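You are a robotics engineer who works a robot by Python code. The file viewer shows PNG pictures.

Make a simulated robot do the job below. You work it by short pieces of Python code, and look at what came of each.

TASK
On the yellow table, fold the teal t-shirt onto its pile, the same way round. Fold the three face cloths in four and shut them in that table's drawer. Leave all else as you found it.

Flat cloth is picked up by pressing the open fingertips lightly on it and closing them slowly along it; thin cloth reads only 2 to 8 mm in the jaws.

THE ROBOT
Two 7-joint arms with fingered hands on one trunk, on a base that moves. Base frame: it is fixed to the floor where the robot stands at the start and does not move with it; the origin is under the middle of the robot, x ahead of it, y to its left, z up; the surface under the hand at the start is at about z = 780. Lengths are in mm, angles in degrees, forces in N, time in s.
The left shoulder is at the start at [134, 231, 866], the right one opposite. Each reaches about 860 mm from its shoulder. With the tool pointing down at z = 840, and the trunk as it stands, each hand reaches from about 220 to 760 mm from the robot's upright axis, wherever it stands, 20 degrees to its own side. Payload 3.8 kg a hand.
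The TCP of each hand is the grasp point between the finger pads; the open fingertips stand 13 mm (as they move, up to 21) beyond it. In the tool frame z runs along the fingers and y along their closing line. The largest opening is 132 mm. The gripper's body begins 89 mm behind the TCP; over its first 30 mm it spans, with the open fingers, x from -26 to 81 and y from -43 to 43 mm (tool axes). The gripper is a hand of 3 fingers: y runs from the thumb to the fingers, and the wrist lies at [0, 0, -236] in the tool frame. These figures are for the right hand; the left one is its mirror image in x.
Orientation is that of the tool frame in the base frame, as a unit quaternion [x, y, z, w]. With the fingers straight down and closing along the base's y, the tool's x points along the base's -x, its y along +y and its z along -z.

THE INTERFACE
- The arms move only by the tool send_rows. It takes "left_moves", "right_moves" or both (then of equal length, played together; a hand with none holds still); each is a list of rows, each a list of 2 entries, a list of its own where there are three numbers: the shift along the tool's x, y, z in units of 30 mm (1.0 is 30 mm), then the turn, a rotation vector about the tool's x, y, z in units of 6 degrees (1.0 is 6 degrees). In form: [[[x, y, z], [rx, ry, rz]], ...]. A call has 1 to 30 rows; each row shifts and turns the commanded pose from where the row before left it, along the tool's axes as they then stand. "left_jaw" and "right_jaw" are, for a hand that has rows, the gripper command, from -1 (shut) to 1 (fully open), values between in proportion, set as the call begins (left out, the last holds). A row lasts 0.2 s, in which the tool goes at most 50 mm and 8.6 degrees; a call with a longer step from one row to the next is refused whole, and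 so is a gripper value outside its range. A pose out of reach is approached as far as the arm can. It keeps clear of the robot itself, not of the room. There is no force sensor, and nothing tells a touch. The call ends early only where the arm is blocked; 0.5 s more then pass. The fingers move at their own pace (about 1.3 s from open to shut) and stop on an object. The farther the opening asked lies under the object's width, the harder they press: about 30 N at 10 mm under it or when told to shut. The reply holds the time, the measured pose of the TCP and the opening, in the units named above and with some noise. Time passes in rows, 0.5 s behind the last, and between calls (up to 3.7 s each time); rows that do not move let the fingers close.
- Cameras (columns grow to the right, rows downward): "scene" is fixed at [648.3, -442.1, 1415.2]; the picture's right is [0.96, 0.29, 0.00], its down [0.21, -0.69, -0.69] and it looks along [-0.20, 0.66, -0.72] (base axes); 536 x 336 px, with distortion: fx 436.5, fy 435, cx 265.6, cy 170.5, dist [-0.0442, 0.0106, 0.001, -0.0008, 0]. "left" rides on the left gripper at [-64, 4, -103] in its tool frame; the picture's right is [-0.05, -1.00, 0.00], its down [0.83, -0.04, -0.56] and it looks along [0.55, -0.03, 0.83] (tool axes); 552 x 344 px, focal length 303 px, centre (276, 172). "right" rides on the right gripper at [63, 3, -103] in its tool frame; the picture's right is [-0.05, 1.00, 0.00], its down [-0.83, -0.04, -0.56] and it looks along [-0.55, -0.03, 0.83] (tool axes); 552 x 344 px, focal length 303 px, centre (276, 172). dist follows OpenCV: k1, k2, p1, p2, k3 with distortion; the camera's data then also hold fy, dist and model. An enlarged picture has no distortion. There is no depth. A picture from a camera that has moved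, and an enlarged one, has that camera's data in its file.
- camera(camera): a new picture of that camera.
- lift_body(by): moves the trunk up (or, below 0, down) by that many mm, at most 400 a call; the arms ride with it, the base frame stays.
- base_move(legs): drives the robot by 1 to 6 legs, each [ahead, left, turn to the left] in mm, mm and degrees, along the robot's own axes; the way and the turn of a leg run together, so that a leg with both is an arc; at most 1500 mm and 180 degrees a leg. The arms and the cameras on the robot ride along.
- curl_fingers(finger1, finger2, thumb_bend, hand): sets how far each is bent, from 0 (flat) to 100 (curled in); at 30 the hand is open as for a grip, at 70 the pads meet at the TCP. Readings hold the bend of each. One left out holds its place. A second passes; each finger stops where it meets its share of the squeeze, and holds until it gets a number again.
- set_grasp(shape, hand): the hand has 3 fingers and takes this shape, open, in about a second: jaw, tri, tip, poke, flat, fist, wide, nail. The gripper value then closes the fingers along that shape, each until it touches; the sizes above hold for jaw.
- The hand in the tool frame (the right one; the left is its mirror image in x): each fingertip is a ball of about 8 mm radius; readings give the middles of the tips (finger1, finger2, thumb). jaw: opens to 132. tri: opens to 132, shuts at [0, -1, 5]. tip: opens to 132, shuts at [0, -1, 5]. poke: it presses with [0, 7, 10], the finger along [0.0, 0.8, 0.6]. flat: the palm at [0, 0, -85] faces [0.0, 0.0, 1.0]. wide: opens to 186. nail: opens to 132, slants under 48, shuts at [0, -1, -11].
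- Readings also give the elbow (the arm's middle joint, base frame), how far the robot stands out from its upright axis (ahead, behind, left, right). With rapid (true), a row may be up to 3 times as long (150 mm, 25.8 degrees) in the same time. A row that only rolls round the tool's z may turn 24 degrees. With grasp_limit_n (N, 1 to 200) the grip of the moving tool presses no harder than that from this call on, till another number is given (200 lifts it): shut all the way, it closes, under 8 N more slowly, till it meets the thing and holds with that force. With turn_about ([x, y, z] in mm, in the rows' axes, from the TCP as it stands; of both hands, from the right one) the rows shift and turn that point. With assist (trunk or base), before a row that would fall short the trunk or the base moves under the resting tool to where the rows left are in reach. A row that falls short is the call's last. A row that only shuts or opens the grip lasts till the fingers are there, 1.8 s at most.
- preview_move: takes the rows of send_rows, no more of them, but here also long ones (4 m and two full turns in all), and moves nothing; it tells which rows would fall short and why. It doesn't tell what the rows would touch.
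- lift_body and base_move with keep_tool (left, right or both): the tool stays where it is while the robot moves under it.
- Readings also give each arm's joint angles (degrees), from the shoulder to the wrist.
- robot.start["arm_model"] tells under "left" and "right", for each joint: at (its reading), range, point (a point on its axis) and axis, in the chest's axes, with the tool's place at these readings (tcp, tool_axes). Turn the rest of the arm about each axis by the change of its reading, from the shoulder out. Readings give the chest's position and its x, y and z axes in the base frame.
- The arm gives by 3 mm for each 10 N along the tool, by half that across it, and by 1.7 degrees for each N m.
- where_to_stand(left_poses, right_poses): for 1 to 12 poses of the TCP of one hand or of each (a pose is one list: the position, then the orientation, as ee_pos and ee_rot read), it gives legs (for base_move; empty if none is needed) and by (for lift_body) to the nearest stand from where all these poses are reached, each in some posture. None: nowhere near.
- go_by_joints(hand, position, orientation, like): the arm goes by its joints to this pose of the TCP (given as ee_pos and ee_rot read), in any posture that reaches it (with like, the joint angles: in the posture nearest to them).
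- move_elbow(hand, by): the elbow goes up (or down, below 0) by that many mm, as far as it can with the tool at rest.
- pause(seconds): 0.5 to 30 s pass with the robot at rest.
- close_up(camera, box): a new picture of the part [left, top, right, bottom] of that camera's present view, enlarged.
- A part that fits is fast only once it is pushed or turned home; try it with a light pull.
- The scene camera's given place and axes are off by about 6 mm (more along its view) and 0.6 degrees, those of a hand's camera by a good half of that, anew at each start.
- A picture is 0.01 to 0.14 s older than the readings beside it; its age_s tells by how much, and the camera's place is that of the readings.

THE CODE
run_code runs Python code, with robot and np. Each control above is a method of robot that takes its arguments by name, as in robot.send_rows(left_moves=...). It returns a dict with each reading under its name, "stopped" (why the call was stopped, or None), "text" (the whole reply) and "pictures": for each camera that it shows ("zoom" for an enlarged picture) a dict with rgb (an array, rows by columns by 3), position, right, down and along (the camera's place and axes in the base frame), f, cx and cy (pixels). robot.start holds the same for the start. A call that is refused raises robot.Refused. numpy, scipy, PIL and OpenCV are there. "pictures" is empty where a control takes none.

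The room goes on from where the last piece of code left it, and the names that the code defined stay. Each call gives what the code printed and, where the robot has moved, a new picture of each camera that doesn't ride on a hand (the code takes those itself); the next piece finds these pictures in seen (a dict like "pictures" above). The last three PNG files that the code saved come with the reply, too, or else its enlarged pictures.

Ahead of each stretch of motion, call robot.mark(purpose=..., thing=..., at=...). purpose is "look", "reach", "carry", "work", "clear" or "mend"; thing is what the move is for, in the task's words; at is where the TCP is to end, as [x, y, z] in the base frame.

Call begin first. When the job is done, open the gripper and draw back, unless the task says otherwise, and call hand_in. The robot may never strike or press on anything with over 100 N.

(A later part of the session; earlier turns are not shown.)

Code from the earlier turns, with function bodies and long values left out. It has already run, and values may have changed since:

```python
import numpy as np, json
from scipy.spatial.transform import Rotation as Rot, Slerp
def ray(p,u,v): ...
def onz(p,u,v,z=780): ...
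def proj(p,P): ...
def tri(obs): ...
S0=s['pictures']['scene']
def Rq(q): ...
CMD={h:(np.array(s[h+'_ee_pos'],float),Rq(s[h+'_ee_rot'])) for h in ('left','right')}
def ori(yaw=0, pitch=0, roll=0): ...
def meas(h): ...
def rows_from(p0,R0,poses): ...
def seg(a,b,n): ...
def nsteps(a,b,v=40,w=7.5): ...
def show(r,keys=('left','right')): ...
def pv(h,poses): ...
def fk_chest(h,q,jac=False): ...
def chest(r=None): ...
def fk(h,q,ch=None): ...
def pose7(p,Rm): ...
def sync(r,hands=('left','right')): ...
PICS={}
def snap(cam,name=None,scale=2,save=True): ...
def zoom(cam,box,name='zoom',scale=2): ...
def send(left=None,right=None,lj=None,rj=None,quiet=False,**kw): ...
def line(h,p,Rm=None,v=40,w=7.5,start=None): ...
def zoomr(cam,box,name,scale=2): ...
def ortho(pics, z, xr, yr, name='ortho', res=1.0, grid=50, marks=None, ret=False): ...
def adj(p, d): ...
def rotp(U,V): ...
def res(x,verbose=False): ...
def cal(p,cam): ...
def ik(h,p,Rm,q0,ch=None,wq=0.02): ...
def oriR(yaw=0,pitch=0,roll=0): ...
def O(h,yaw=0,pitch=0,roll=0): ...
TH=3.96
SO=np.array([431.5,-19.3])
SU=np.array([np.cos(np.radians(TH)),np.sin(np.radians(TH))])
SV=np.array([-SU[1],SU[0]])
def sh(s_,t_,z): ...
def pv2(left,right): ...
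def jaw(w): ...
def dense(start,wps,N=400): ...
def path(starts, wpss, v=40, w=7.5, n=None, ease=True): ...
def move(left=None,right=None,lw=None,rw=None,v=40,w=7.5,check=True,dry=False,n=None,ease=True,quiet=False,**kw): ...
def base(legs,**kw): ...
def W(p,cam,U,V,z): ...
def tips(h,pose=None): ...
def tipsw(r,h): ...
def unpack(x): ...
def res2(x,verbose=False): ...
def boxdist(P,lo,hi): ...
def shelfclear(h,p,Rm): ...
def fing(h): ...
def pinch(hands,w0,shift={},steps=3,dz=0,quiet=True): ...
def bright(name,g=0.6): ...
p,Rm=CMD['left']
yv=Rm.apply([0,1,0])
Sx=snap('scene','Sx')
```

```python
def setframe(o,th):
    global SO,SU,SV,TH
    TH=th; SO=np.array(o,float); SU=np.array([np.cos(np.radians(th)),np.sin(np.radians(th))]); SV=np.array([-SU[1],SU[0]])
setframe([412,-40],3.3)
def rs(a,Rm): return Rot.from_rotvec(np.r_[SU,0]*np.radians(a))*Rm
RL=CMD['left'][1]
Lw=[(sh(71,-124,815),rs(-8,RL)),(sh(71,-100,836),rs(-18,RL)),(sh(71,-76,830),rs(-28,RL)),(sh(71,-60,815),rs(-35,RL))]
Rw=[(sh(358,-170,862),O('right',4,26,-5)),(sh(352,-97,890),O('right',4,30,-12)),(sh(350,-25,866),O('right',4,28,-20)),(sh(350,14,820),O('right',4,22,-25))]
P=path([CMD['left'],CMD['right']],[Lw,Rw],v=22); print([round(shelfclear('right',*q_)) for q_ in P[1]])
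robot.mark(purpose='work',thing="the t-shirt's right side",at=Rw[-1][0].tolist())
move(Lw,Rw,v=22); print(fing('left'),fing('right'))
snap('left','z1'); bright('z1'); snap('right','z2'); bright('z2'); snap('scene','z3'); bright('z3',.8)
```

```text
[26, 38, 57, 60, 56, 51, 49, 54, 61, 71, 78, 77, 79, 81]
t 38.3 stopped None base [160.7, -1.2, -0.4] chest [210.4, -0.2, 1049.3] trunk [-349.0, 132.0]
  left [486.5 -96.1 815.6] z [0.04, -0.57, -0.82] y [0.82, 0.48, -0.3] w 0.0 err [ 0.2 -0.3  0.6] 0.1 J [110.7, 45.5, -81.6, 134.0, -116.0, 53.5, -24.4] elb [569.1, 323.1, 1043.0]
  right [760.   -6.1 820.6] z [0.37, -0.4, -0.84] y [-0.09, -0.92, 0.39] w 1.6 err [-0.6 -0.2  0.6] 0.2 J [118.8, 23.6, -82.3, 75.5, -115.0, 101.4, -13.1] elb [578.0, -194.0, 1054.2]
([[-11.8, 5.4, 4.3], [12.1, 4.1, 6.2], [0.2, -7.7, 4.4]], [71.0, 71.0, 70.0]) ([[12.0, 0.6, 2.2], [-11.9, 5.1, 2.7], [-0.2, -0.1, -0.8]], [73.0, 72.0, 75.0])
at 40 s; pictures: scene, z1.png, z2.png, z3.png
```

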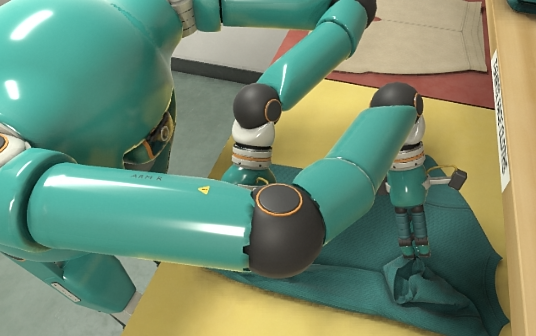

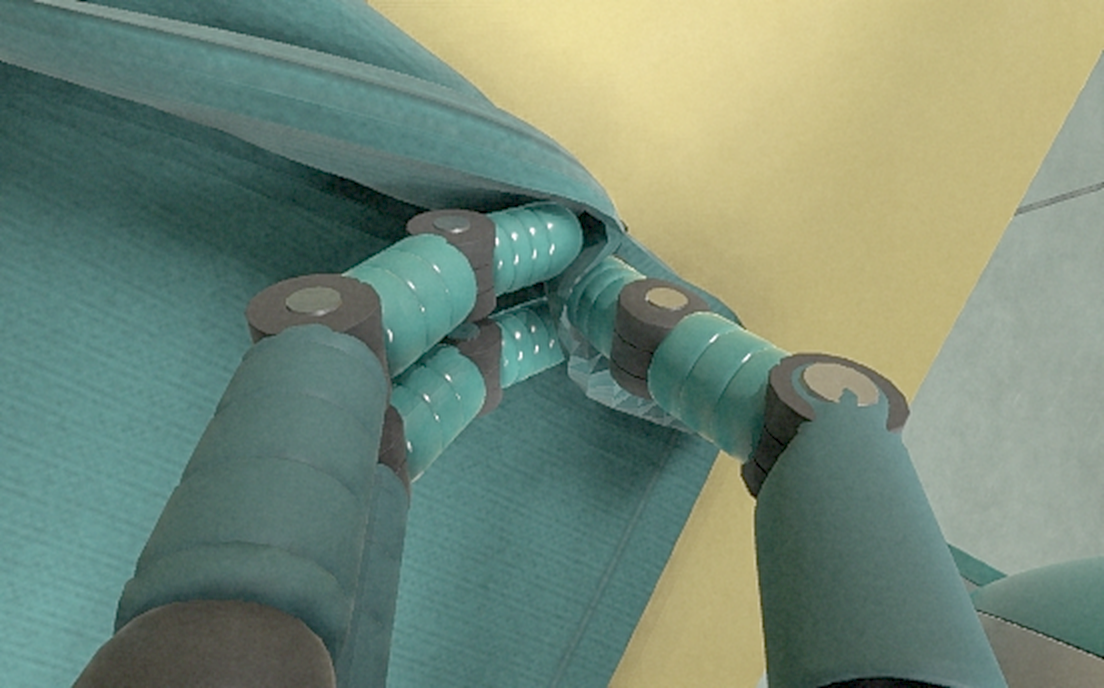

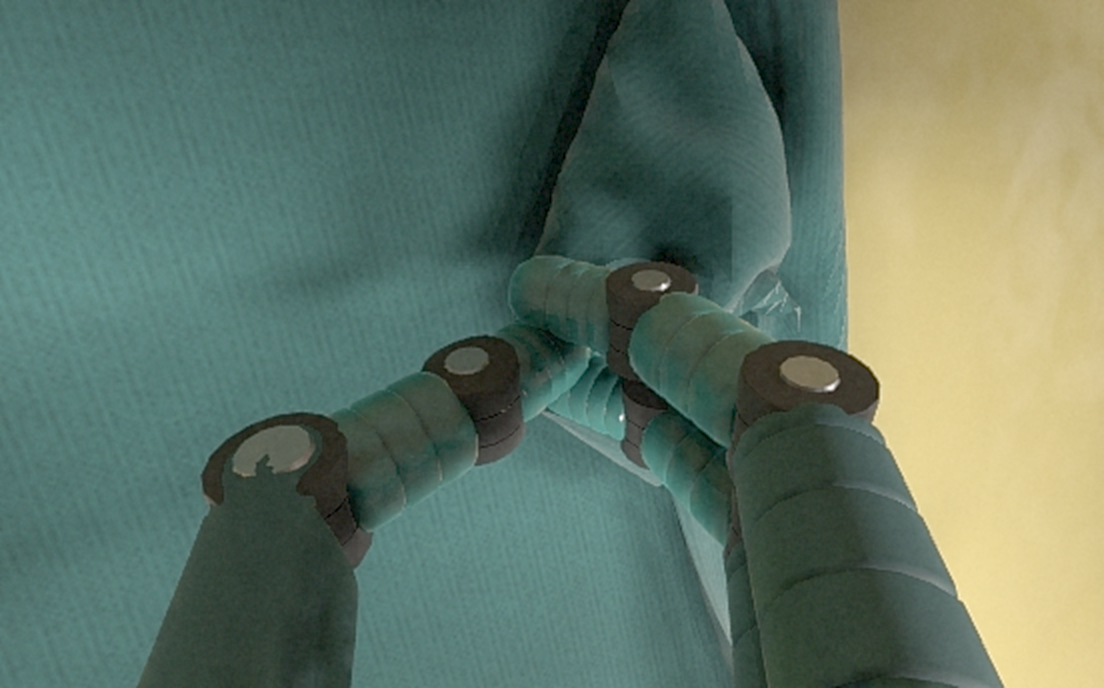

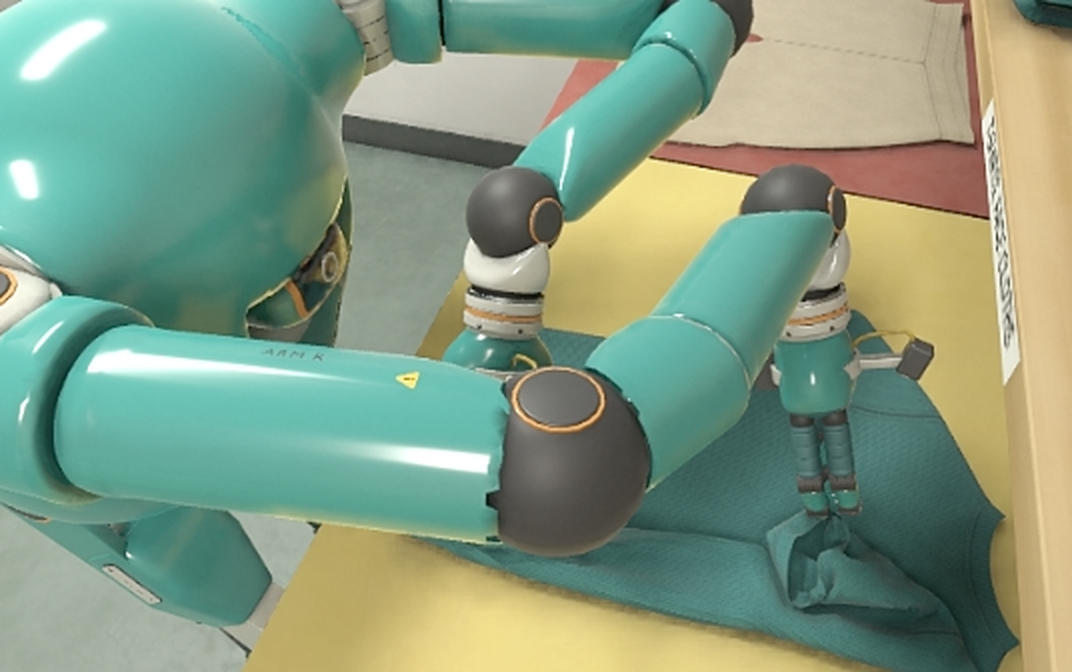

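```python
def st(P): return np.array([(P[:2]-SO)@SU,(P[:2]-SO)@SV])
for n,c,pts in (('z2','right',[(838,0),(848,350)]),('z1','left',[(372,0),(500,110),(742,322),(718,455),(612,687)]),('z3','scene',[(430,542),(650,612),(850,668),(1003,517),(1019,640),(650,530),(765,535)])):
    for U,V in pts: print(n,(U,V),st(W(PICS[n],c,U,V,790)),st(W(PICS[n],c,U,V,800)))
zoom('scene',[330,230,510,336],'z3'); bright('z3',.7)
```

```text
z2 (838, 0) [ 419. -110.] [416.1 -98.8]
z2 (848, 350) [ 310.9 -101.8] [315.2 -91.2]
z1 (372, 0) [137.6 -99.9] [135.7 -95.8]
z1 (500, 110) [101.7 -96.1] [102.2 -92.2]
z1 (742, 322) [ 14.8 -85.9] [ 21.3 -82.7]
z1 (718, 455) [  2.1 -49.5] [  9.4 -48.8]
z1 (612, 687) [-0.9 20.8] [ 6.7 16.8]
z3 (430, 542) [ 37.1 -82. ] [ 39.8 -87.4]
z3 (650, 612) [ 220.1 -100.3] [ 219.9 -105.4]
z3 (850, 668) [ 370.2 -110.2] [ 367.6 -115.1]
z3 (1003, 517) [496.3  52.2] [491.7  44.7]
z3 (1019, 640) [495.7 -59. ] [491.1 -64.7]
z3 (650, 530) [209.3 -28.7] [209.2 -34.9]
z3 (765, 535) [301.8 -11.4] [300.2 -17.9]
at 44 s; pictures: z3.png
```

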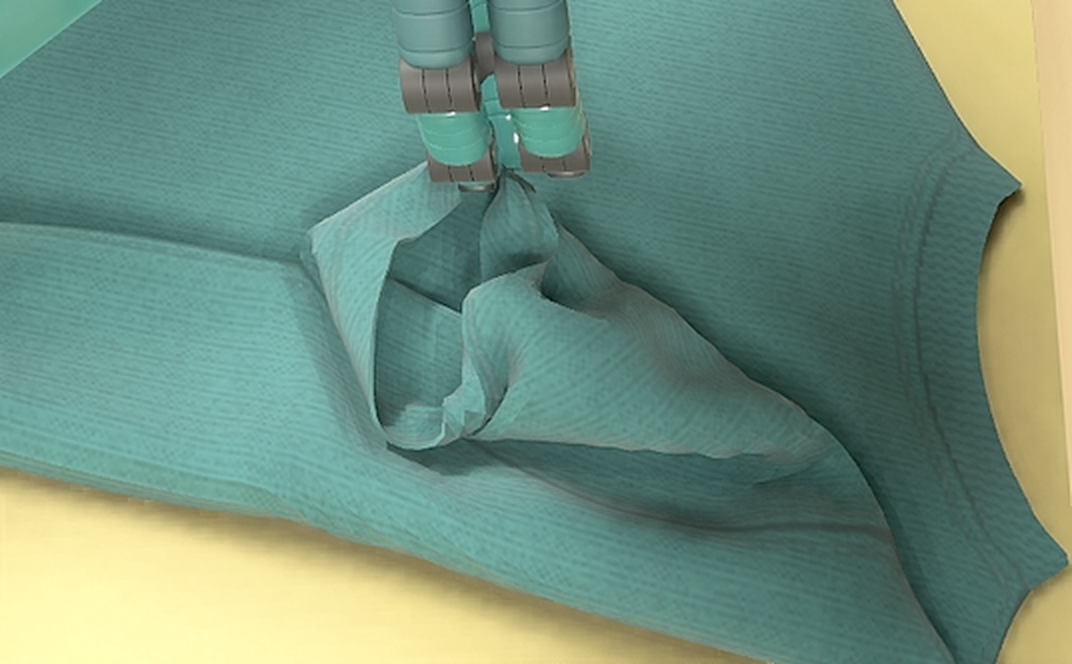

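```python
Lw=[(sh(56,-62,815),rs(-38,RL))]
Rw=[(sh(345,52,832),O('right',4,24,-27))]
move(Lw,Rw,v=14)
snap('left','z1'); bright('z1'); snap('right','z2'); bright('z2'); zoom('scene',[330,210,530,336],'z3'); bright('z3',.7)
```

```text
t 49.1 stopped None base [160.7, -1.2, -0.4] chest [210.4, -0.0, 1049.3] trunk [-349.0, 132.0]
  left [471.5 -99.1 815.5] z [0.04, -0.62, -0.78] y [0.82, 0.46, -0.33] w 0.0 err [ 0.  -0.4  0.5] 0.4 J [107.8, 45.3, -80.9, 137.1, -122.0, 53.5, -20.5] elb [566.9, 325.9, 1028.1]
  right [752.8  31.1 832.5] z [0.39, -0.43, -0.81] y [-0.12, -0.9, 0.42] w 1.6 err [-0.6 -0.7  0.5] 0.1 J [121.5, 16.2, -82.9, 68.7, -115.3, 103.7, -11.8] elb [570.0, -151.1, 1059.1]
at 49 s; pictures: scene, z1.png, z2.png, z3.png
```

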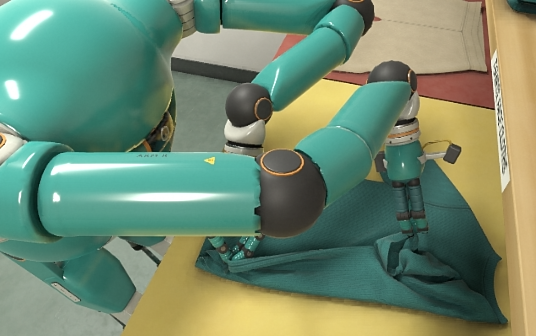

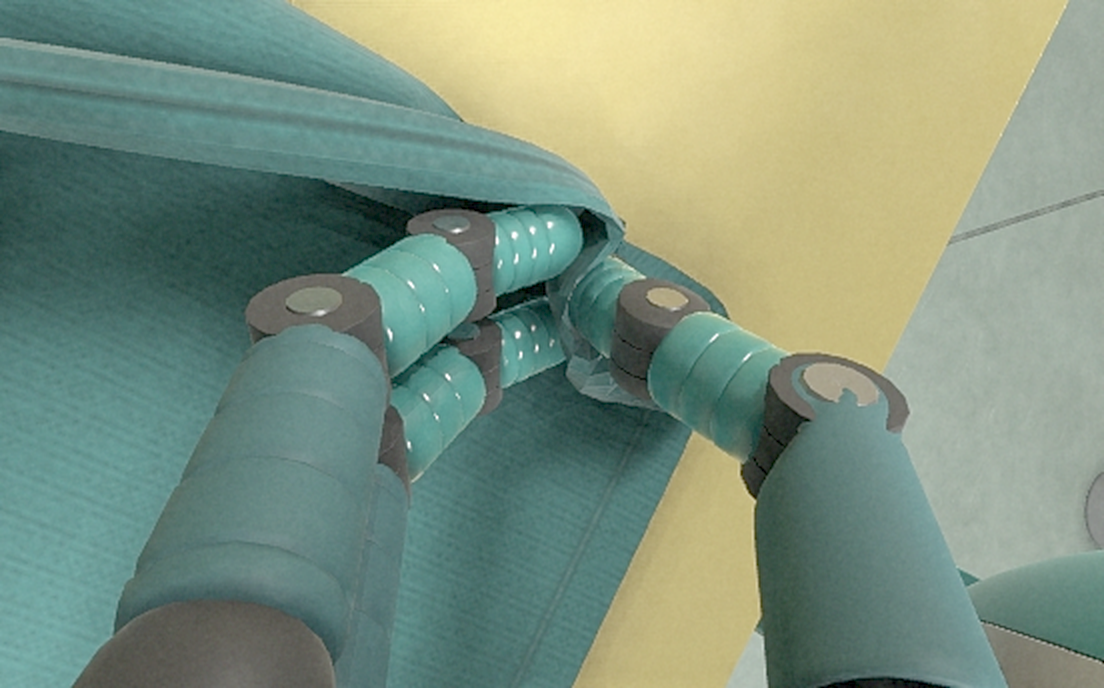

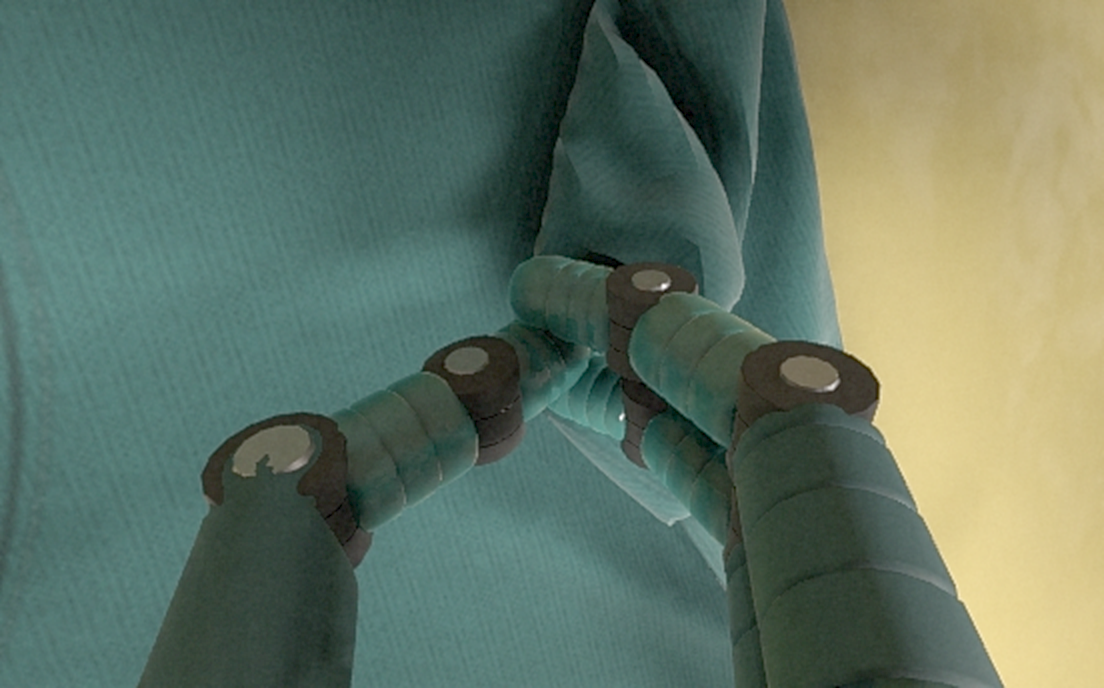

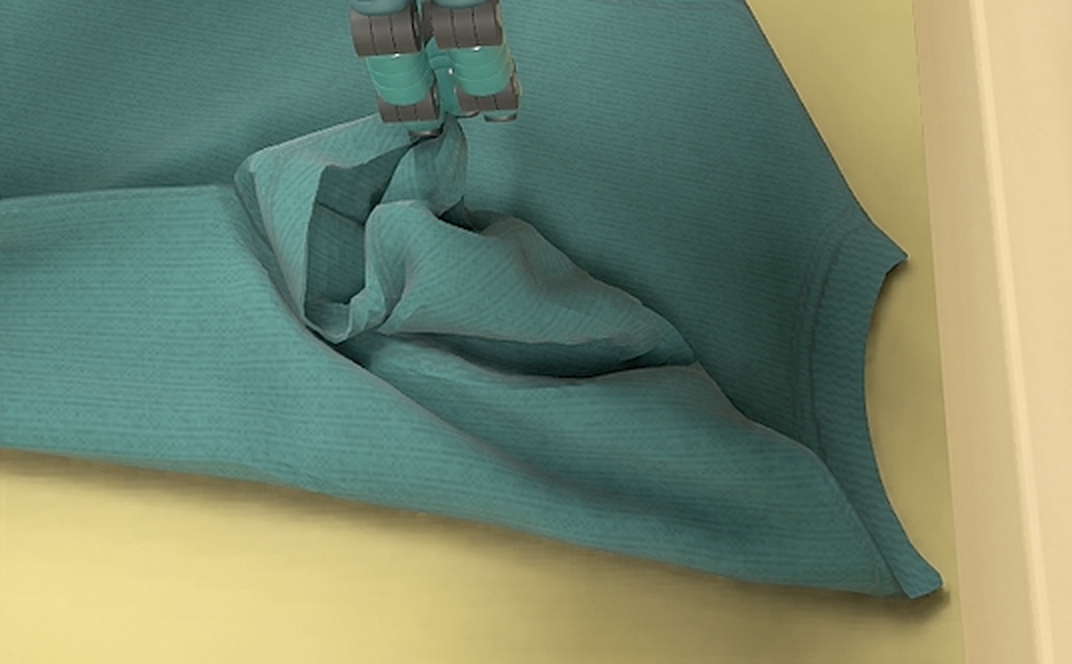

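```python
for n,c,pts in (('z2','right',[(783,0),(840,340)]),('z1','left',[(292,0),(440,100),(727,315),(690,435),(570,687)]),('z3','scene',[(0,445),(300,487),(600,555),(850,592),(915,598),(943,583),(906,258),(235,180),(0,200)])):
    for U,V in pts: print(n,(U,V),st(W(PICS[n],c,U,V,790)),st(W(PICS[n],c,U,V,800)))
Sx=snap('scene','Sx'); ortho([cal(Sx,'scene')],790,(340,980),(-260,340),'o1',res=0.8,marks=[sh(s_,t_,0) for s_ in (0,100,200,300,400,500) for t_ in (-97,0,97)]); bright('o1',.7)
zoom('scene',[180,220,330,310],'z1'); bright('z1',.7)
```

```text
z2 (783, 0) [419.9 -72.8] [416.6 -62.2]
z2 (840, 340) [302.9 -77.7] [306.9 -66.7]
z1 (292, 0) [135.7 -93.4] [132.9 -89.3]
z1 (440, 100) [ 99.3 -93.7] [ 99.  -89.6]
z1 (727, 315) [  3.9 -89.2] [ 10.2 -85.4]
z1 (690, 435) [ -1.8 -54.1] [  4.9 -52.7]
z1 (570, 687) [-1.3 19.3] [ 5.3 15.6]
z3 (0, 445) [222.2 -83. ] [222.  -88.3]
z3 (300, 487) [311.2 -75.2] [309.5 -80.7]
z3 (600, 555) [397.3 -76. ] [394.3 -81.4]
z3 (850, 592) [466.9 -70.4] [462.7 -76. ]
z3 (915, 598) [484.8 -67.9] [480.4 -73.5]
z3 (943, 583) [493.2 -61.2] [488.7 -66.9]
z3 (906, 258) [496.6  50.9] [491.9  43.5]
z3 (235, 180) [284.4  29.9] [283.1  22.8]
z3 (0, 200) [209.7   3.7] [209.7  -3. ]
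at 49 s; pictures: Sx.png, o1.png, z1.png
```

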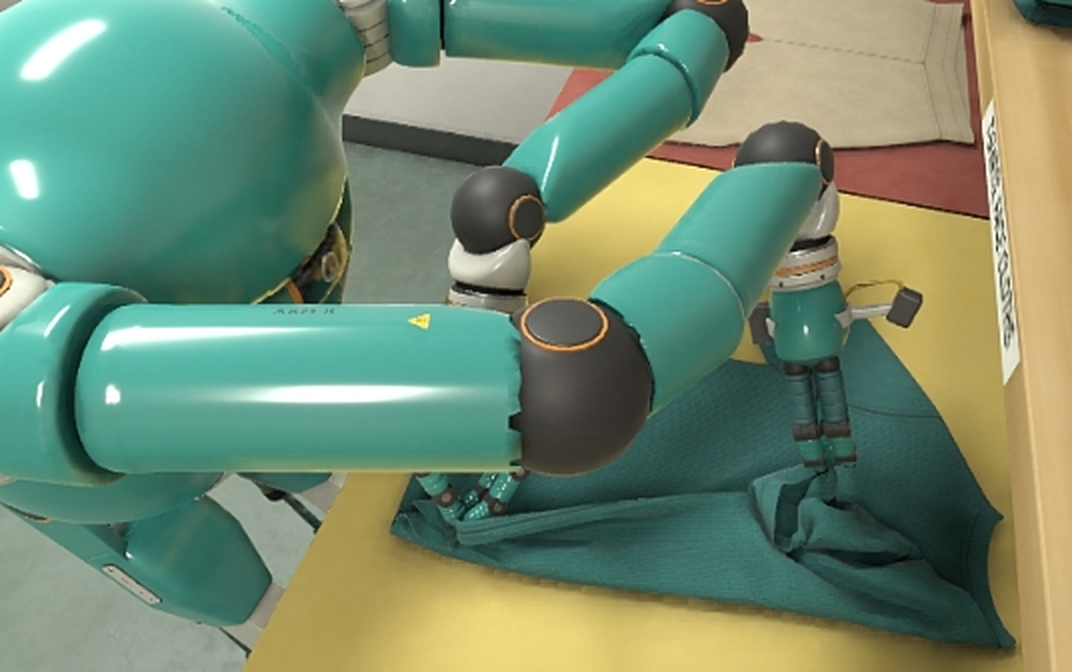

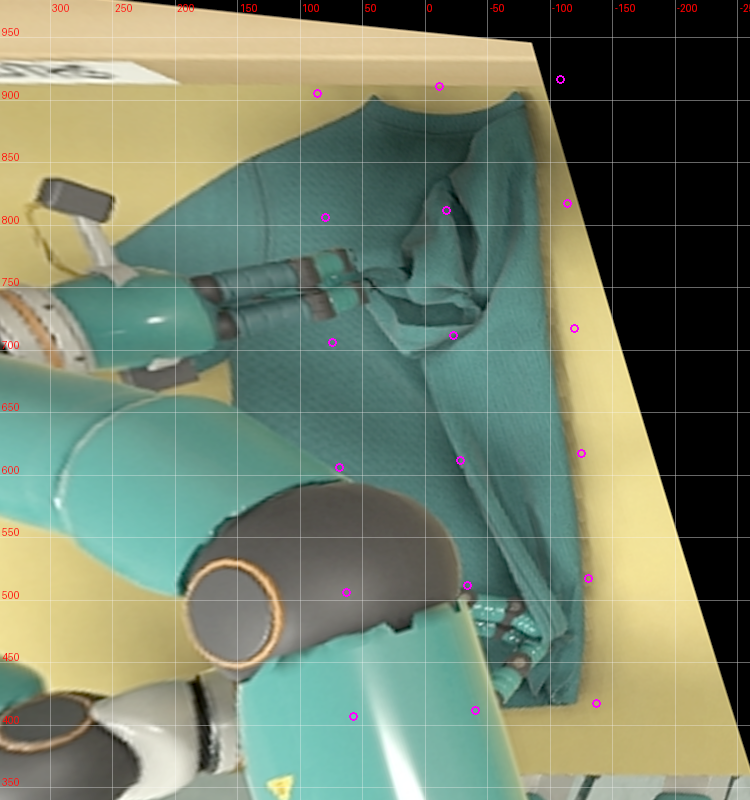

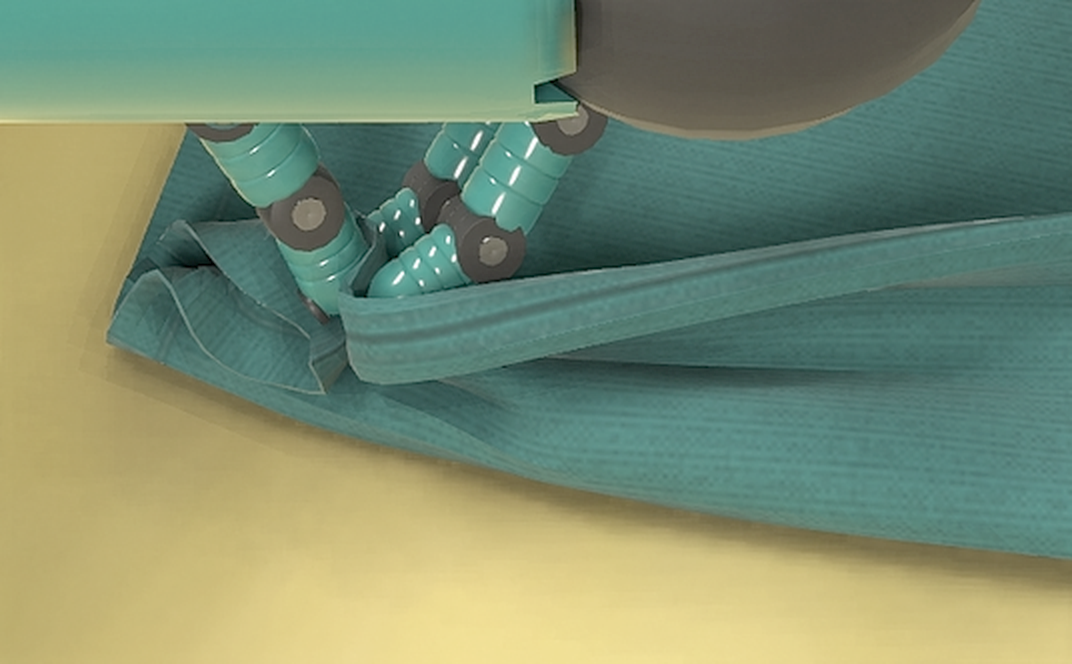

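```python
robot.mark(purpose='mend',thing="the t-shirt's right side fold",at=sh(352,20,818).tolist())
Rw=[(sh(348,10,872),O('right',4,28,-22)),(sh(352,-65,893),O('right',4,30,-15))]
move(right=Rw,v=22)
snap('right','z2'); bright('z2'); zoom('scene',[300,190,530,336],'z3'); bright('z3',.7)
```

```text
t 51.1 stopped None base [160.7, -1.2, -0.4] chest [210.7, -0.2, 1048.5] trunk [-349.0, 132.0]
  right [766.6 -85.2 893.8] z [0.5, -0.22, -0.84] y [-0.06, -0.97, 0.22] w 1.2 err [-0.6 -0.6  0.8] 0.3 J [122.3, 47.7, -80.1, 100.6, -113.4, 94.0, -10.7] elb [564.9, -319.0, 1107.1]
at 51 s; pictures: scene, z2.png, z3.png
```

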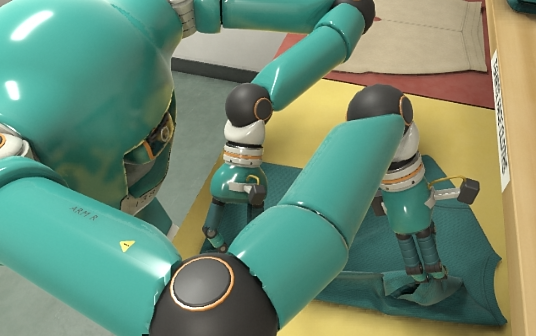

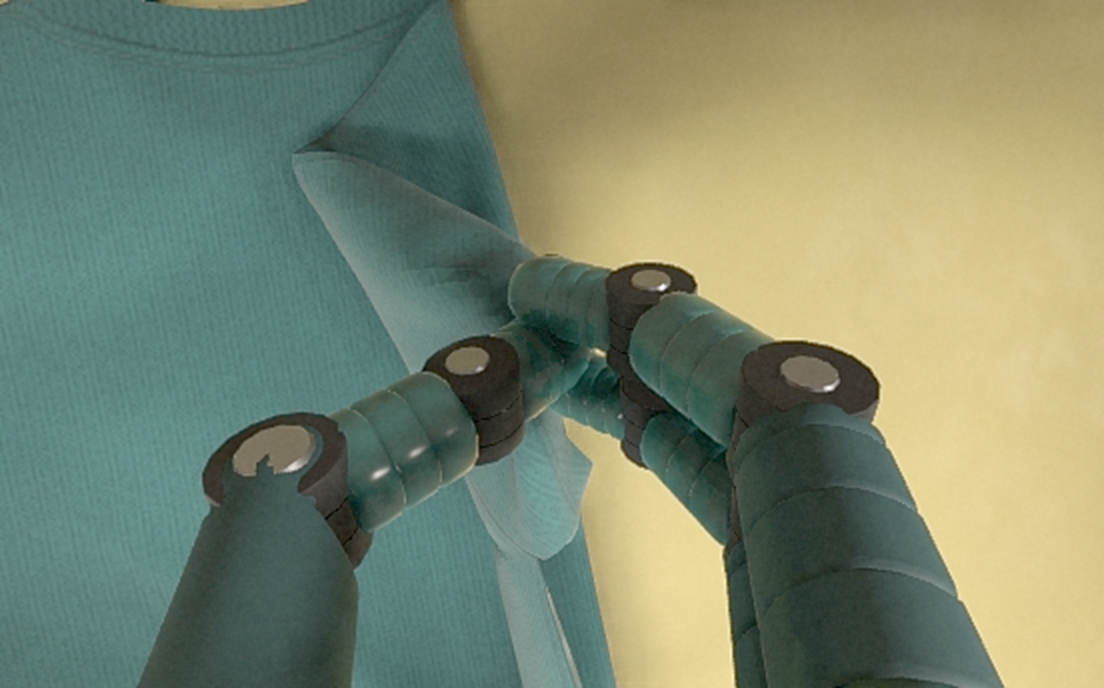

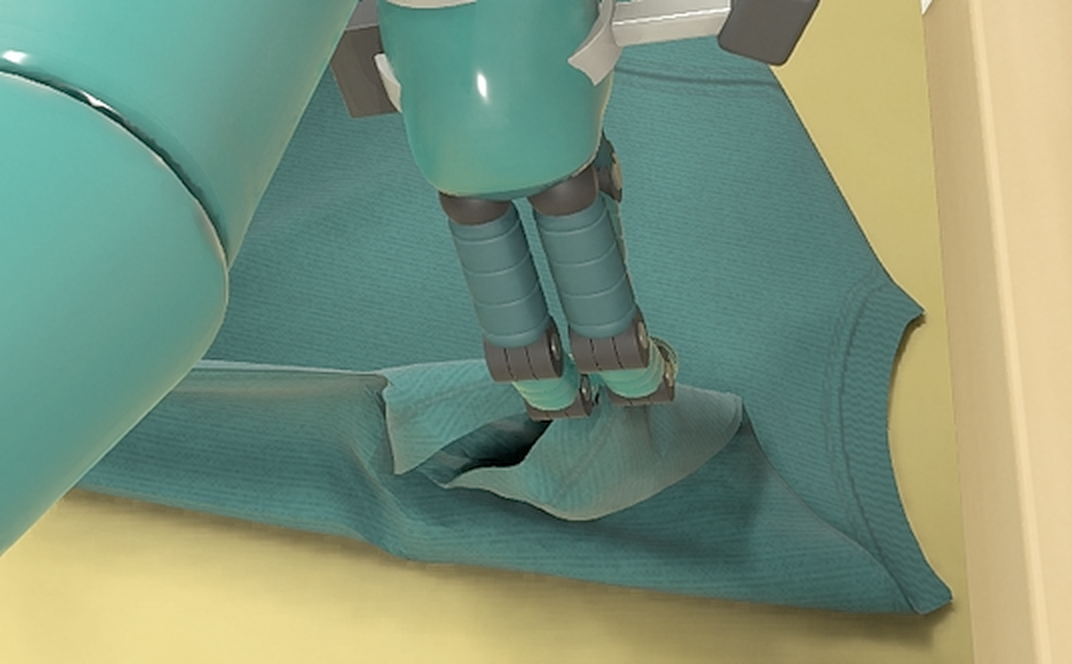

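```python
robot.mark(purpose='mend',thing="the t-shirt's right side",at=sh(358,-210,803).tolist())
Lw=[(sh(62,-92,836),rs(-20,RL)),(sh(66,-122,820),rs(-6,RL)),(sh(64,-137,801),RL)]
Rw=[(sh(355,-125,882),O('right',4,28,-8)),(sh(357,-185,848),O('right',4,22,-3)),(sh(358,-212,803),O('right',4,12,-2))]
move(Lw,Rw,v=22)
snap('left','z1'); bright('z1'); snap('right','z2'); bright('z2'); snap('scene','z3'); bright('z3',.8)
```

```text
t 53.7 stopped None base [160.7, -1.2, -0.4] chest [210.7, -0.0, 1048.4] trunk [-349.0, 132.0]
  left [ 483.9 -172.6  801.2] z [0.0, -0.0, -1.0] y [0.82, 0.57, 0.0] w 0.0 err [0.1 0.5 0.2] 0.1 J [129.5, 11.3, -85.2, 94.6, -83.5, 78.4, -35.0] elb [556.0, 112.1, 1093.9]
  right [ 780.6 -231.2  802.9] z [0.21, -0.02, -0.98] y [0.06, -1.0, 0.03] w 1.2 err [-1.  -0.2 -0.1] 0.3 J [107.6, 66.9, -77.4, 91.6, -96.6, 76.2, -43.2] elb [514.9, -431.1, 1067.1]
at 54 s; pictures: scene, z1.png, z2.png, z3.png
```

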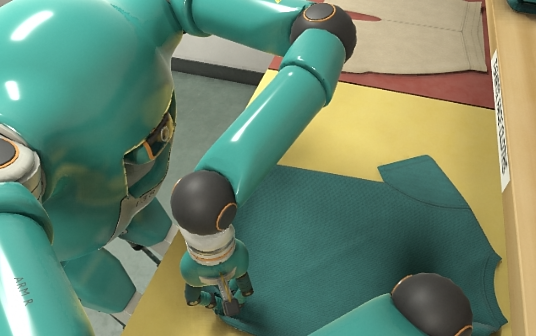

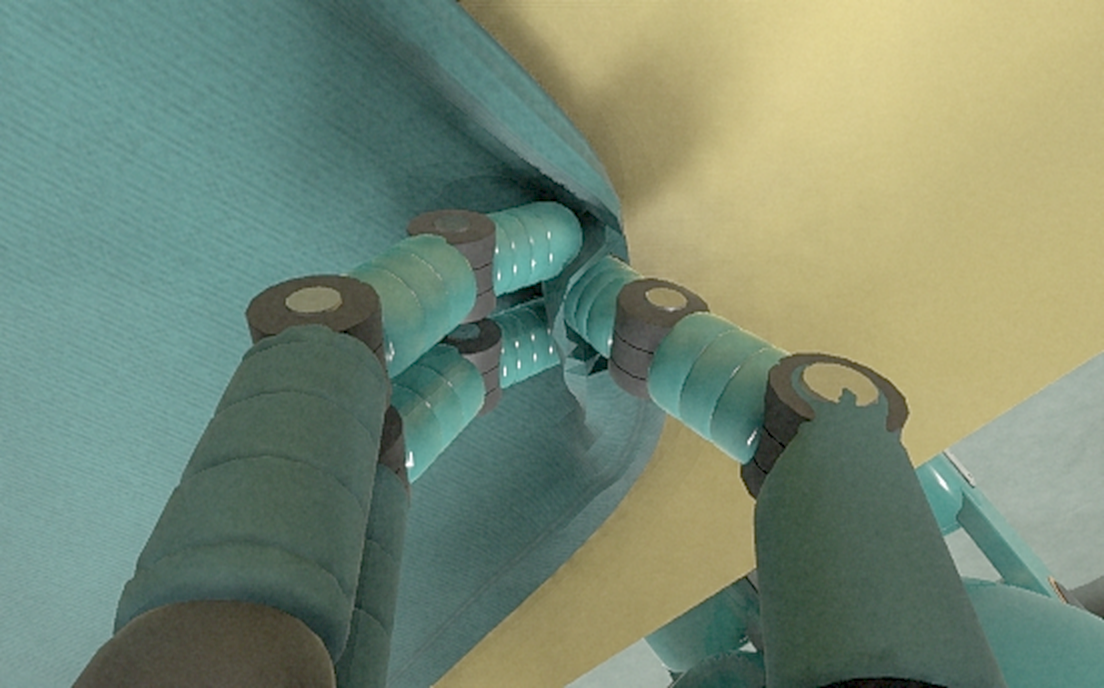

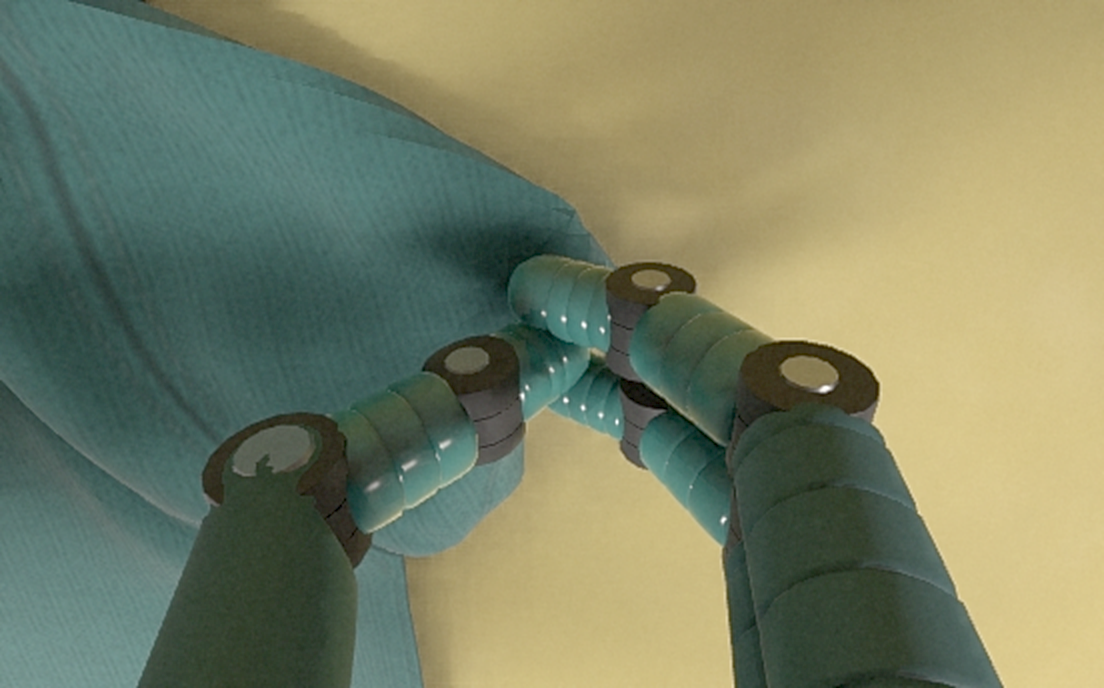

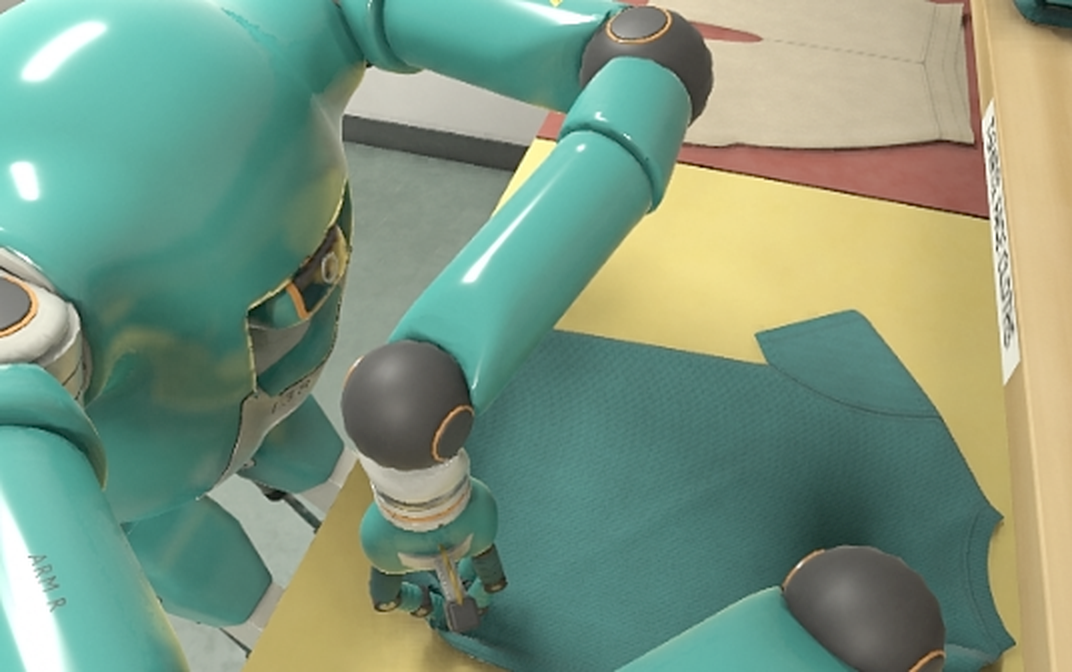

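```python
p,Rm=CMD['left']; yv=Rm.apply([0,1,0])
Lw=[(p+[0,0,-4.5],Rm),(p+[0,0,-4.5]-yv*3,Rm)]
Rw=[(sh(357,-212,835),O('right',4,20,-10)),(sh(357,-203,862),O('right',4,26,-25))]
move(Lw,Rw,v=18)
p=CMD['left'][0]
send(left=[(p-yv*10,Rm),(p-yv*22,Rm),(p-yv*28,Rm),(p-yv*28+[0,0,10],Rm),(p-yv*28+[0,0,25],Rm)],lj=jaw(56))
snap('left','z1'); bright('z1'); snap('right','z2'); bright('z2'); snap('scene','z3'); bright('z3',.8)
```

```text
t 55.5 stopped None base [160.7, -1.2, -0.4] chest [210.8, -0.0, 1048.3] trunk [-349.0, 132.0]
  left [ 481.1 -174.6  797.3] z [0.0, -0.0, -1.0] y [0.82, 0.57, 0.0] w 0.0 err [-0.2  0.2  0.8] 0.1 J [129.2, 10.7, -85.4, 94.5, -84.0, 78.0, -34.5] elb [555.9, 110.2, 1091.9]
  right [ 780.3 -222.   862.3] z [0.42, -0.4, -0.81] y [-0.12, -0.92, 0.38] w 1.2 err [0.2 0.1 0.3] 0.2 J [117.0, 60.2, -83.7, 102.3, -116.8, 94.5, -19.9] elb [539.0, -390.0, 1094.8]
t 56.9 stopped None base [160.7, -1.2, -0.4] chest [210.7, -0.0, 1048.4] trunk [-349.0, 132.0]
  left [ 457.6 -190.9  821.5] z [0.0, -0.0, -1.0] y [0.82, 0.57, 0.0] w 56.6 err [-0.8 -0.   0. ] 0.1 J [132.0, 7.9, -82.5, 93.7, -81.8, 80.1, -32.0] elb [546.1, 92.1, 1104.0]
at 57 s; pictures: scene, z1.png, z2.png, z3.png
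```

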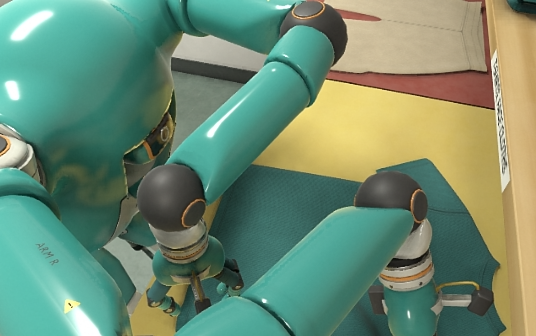

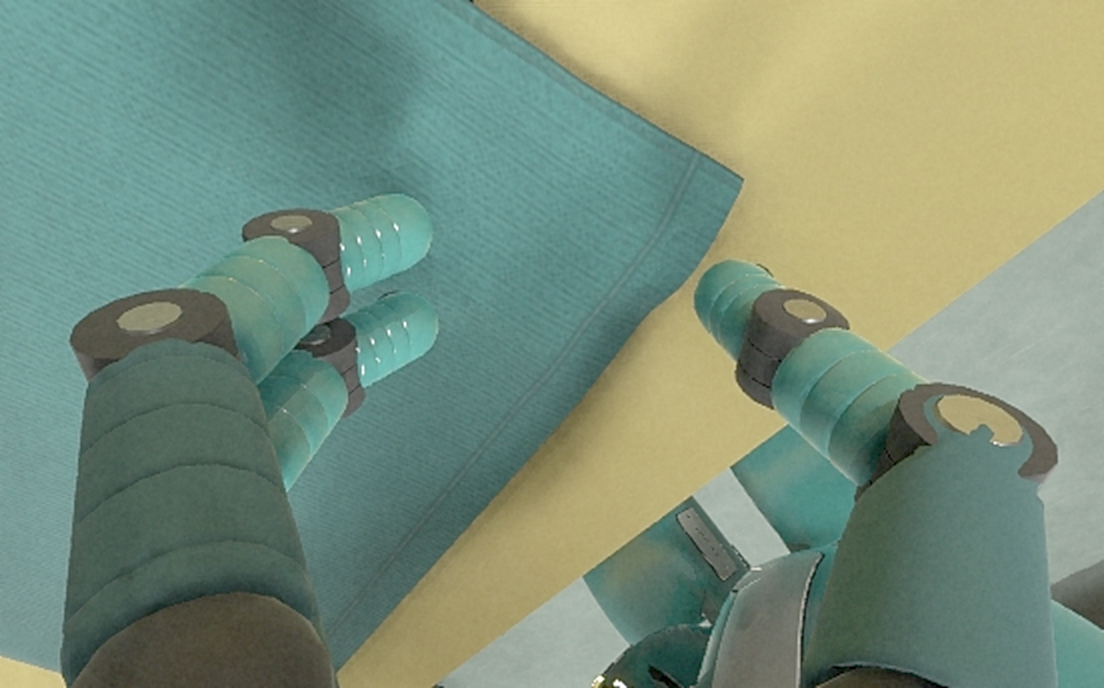

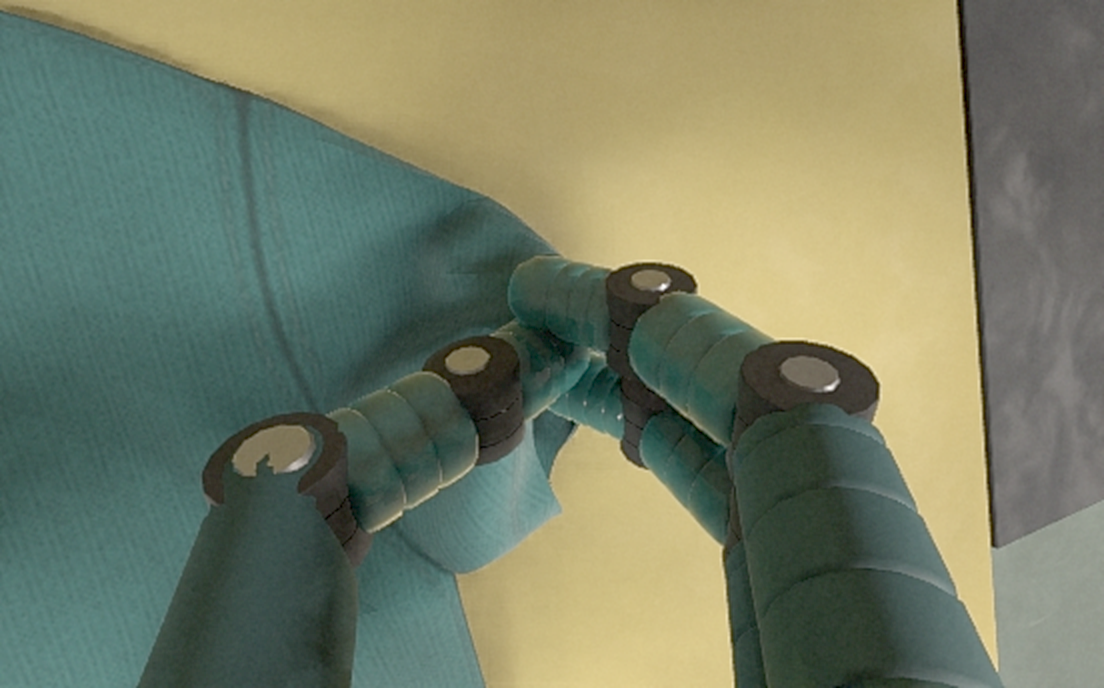

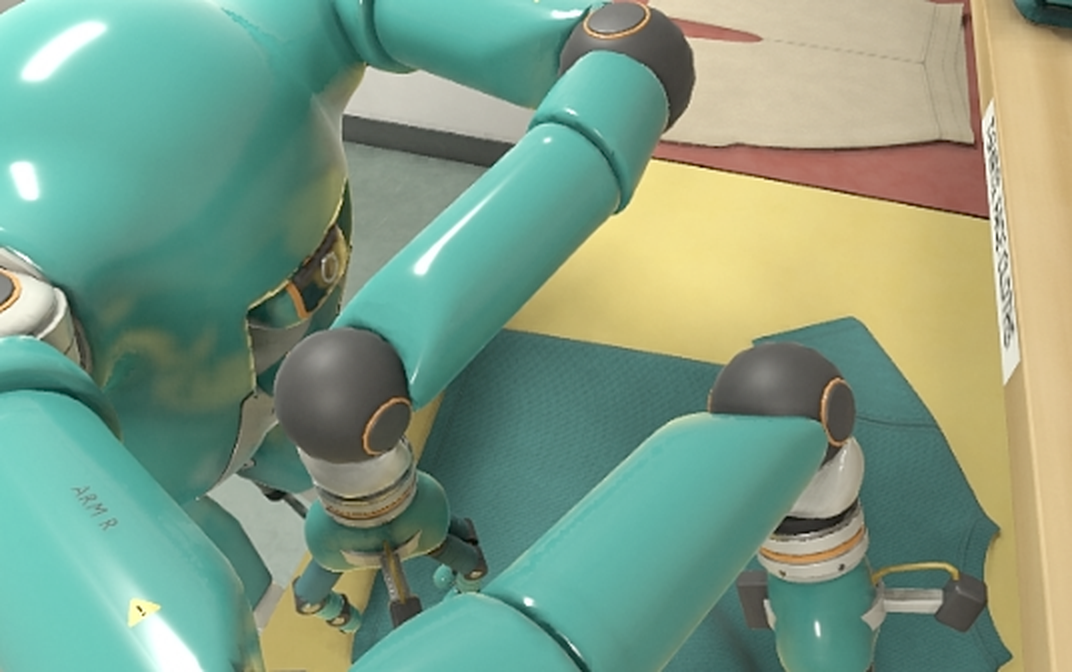

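```python
move(right=[(sh(357,-198,835),O('right',4,22,-25)),(sh(357,-192,815),O('right',4,18,-15))],v=14)
move(right=[(sh(357,-215,812),O('right',4,16,-8)),(sh(362,-240,822),O('right',4,16,-4)),(sh(366,-250,850),O('right',4,18,0))],rw=56,v=14)
snap('left','z1'); bright('z1'); snap('right','z2'); bright('z2'); snap('scene','z3'); bright('z3',.8)
```

```text
t 58.6 stopped None base [160.7, -1.2, -0.4] chest [211.1, -0.3, 1046.6] trunk [-349.0, 132.0]
  right [ 779.5 -211.4  814.9] z [0.31, -0.23, -0.92] y [-0.01, -0.97, 0.24] w 1.2 err [ 0.  -0.3 -0.1] 0.2 J [112.9, 61.1, -82.3, 97.2, -109.0, 84.8, -27.9] elb [536.0, -398.9, 1075.0]
t 60.5 stopped None base [160.7, -1.1, -0.4] chest [211.1, -0.2, 1046.6] trunk [-349.0, 132.0]
  right [ 791.  -269.4  851. ] z [0.31, 0.02, -0.95] y [0.07, -1.0, -0.0] w 56.6 err [-0.8 -0.9  1. ] 0.2 J [108.7, 75.1, -74.3, 94.6, -95.5, 74.0, -47.6] elb [486.0, -462.1, 1086.0]
at 61 s; pictures: scene, z1.png, z2.png, z3.png
```

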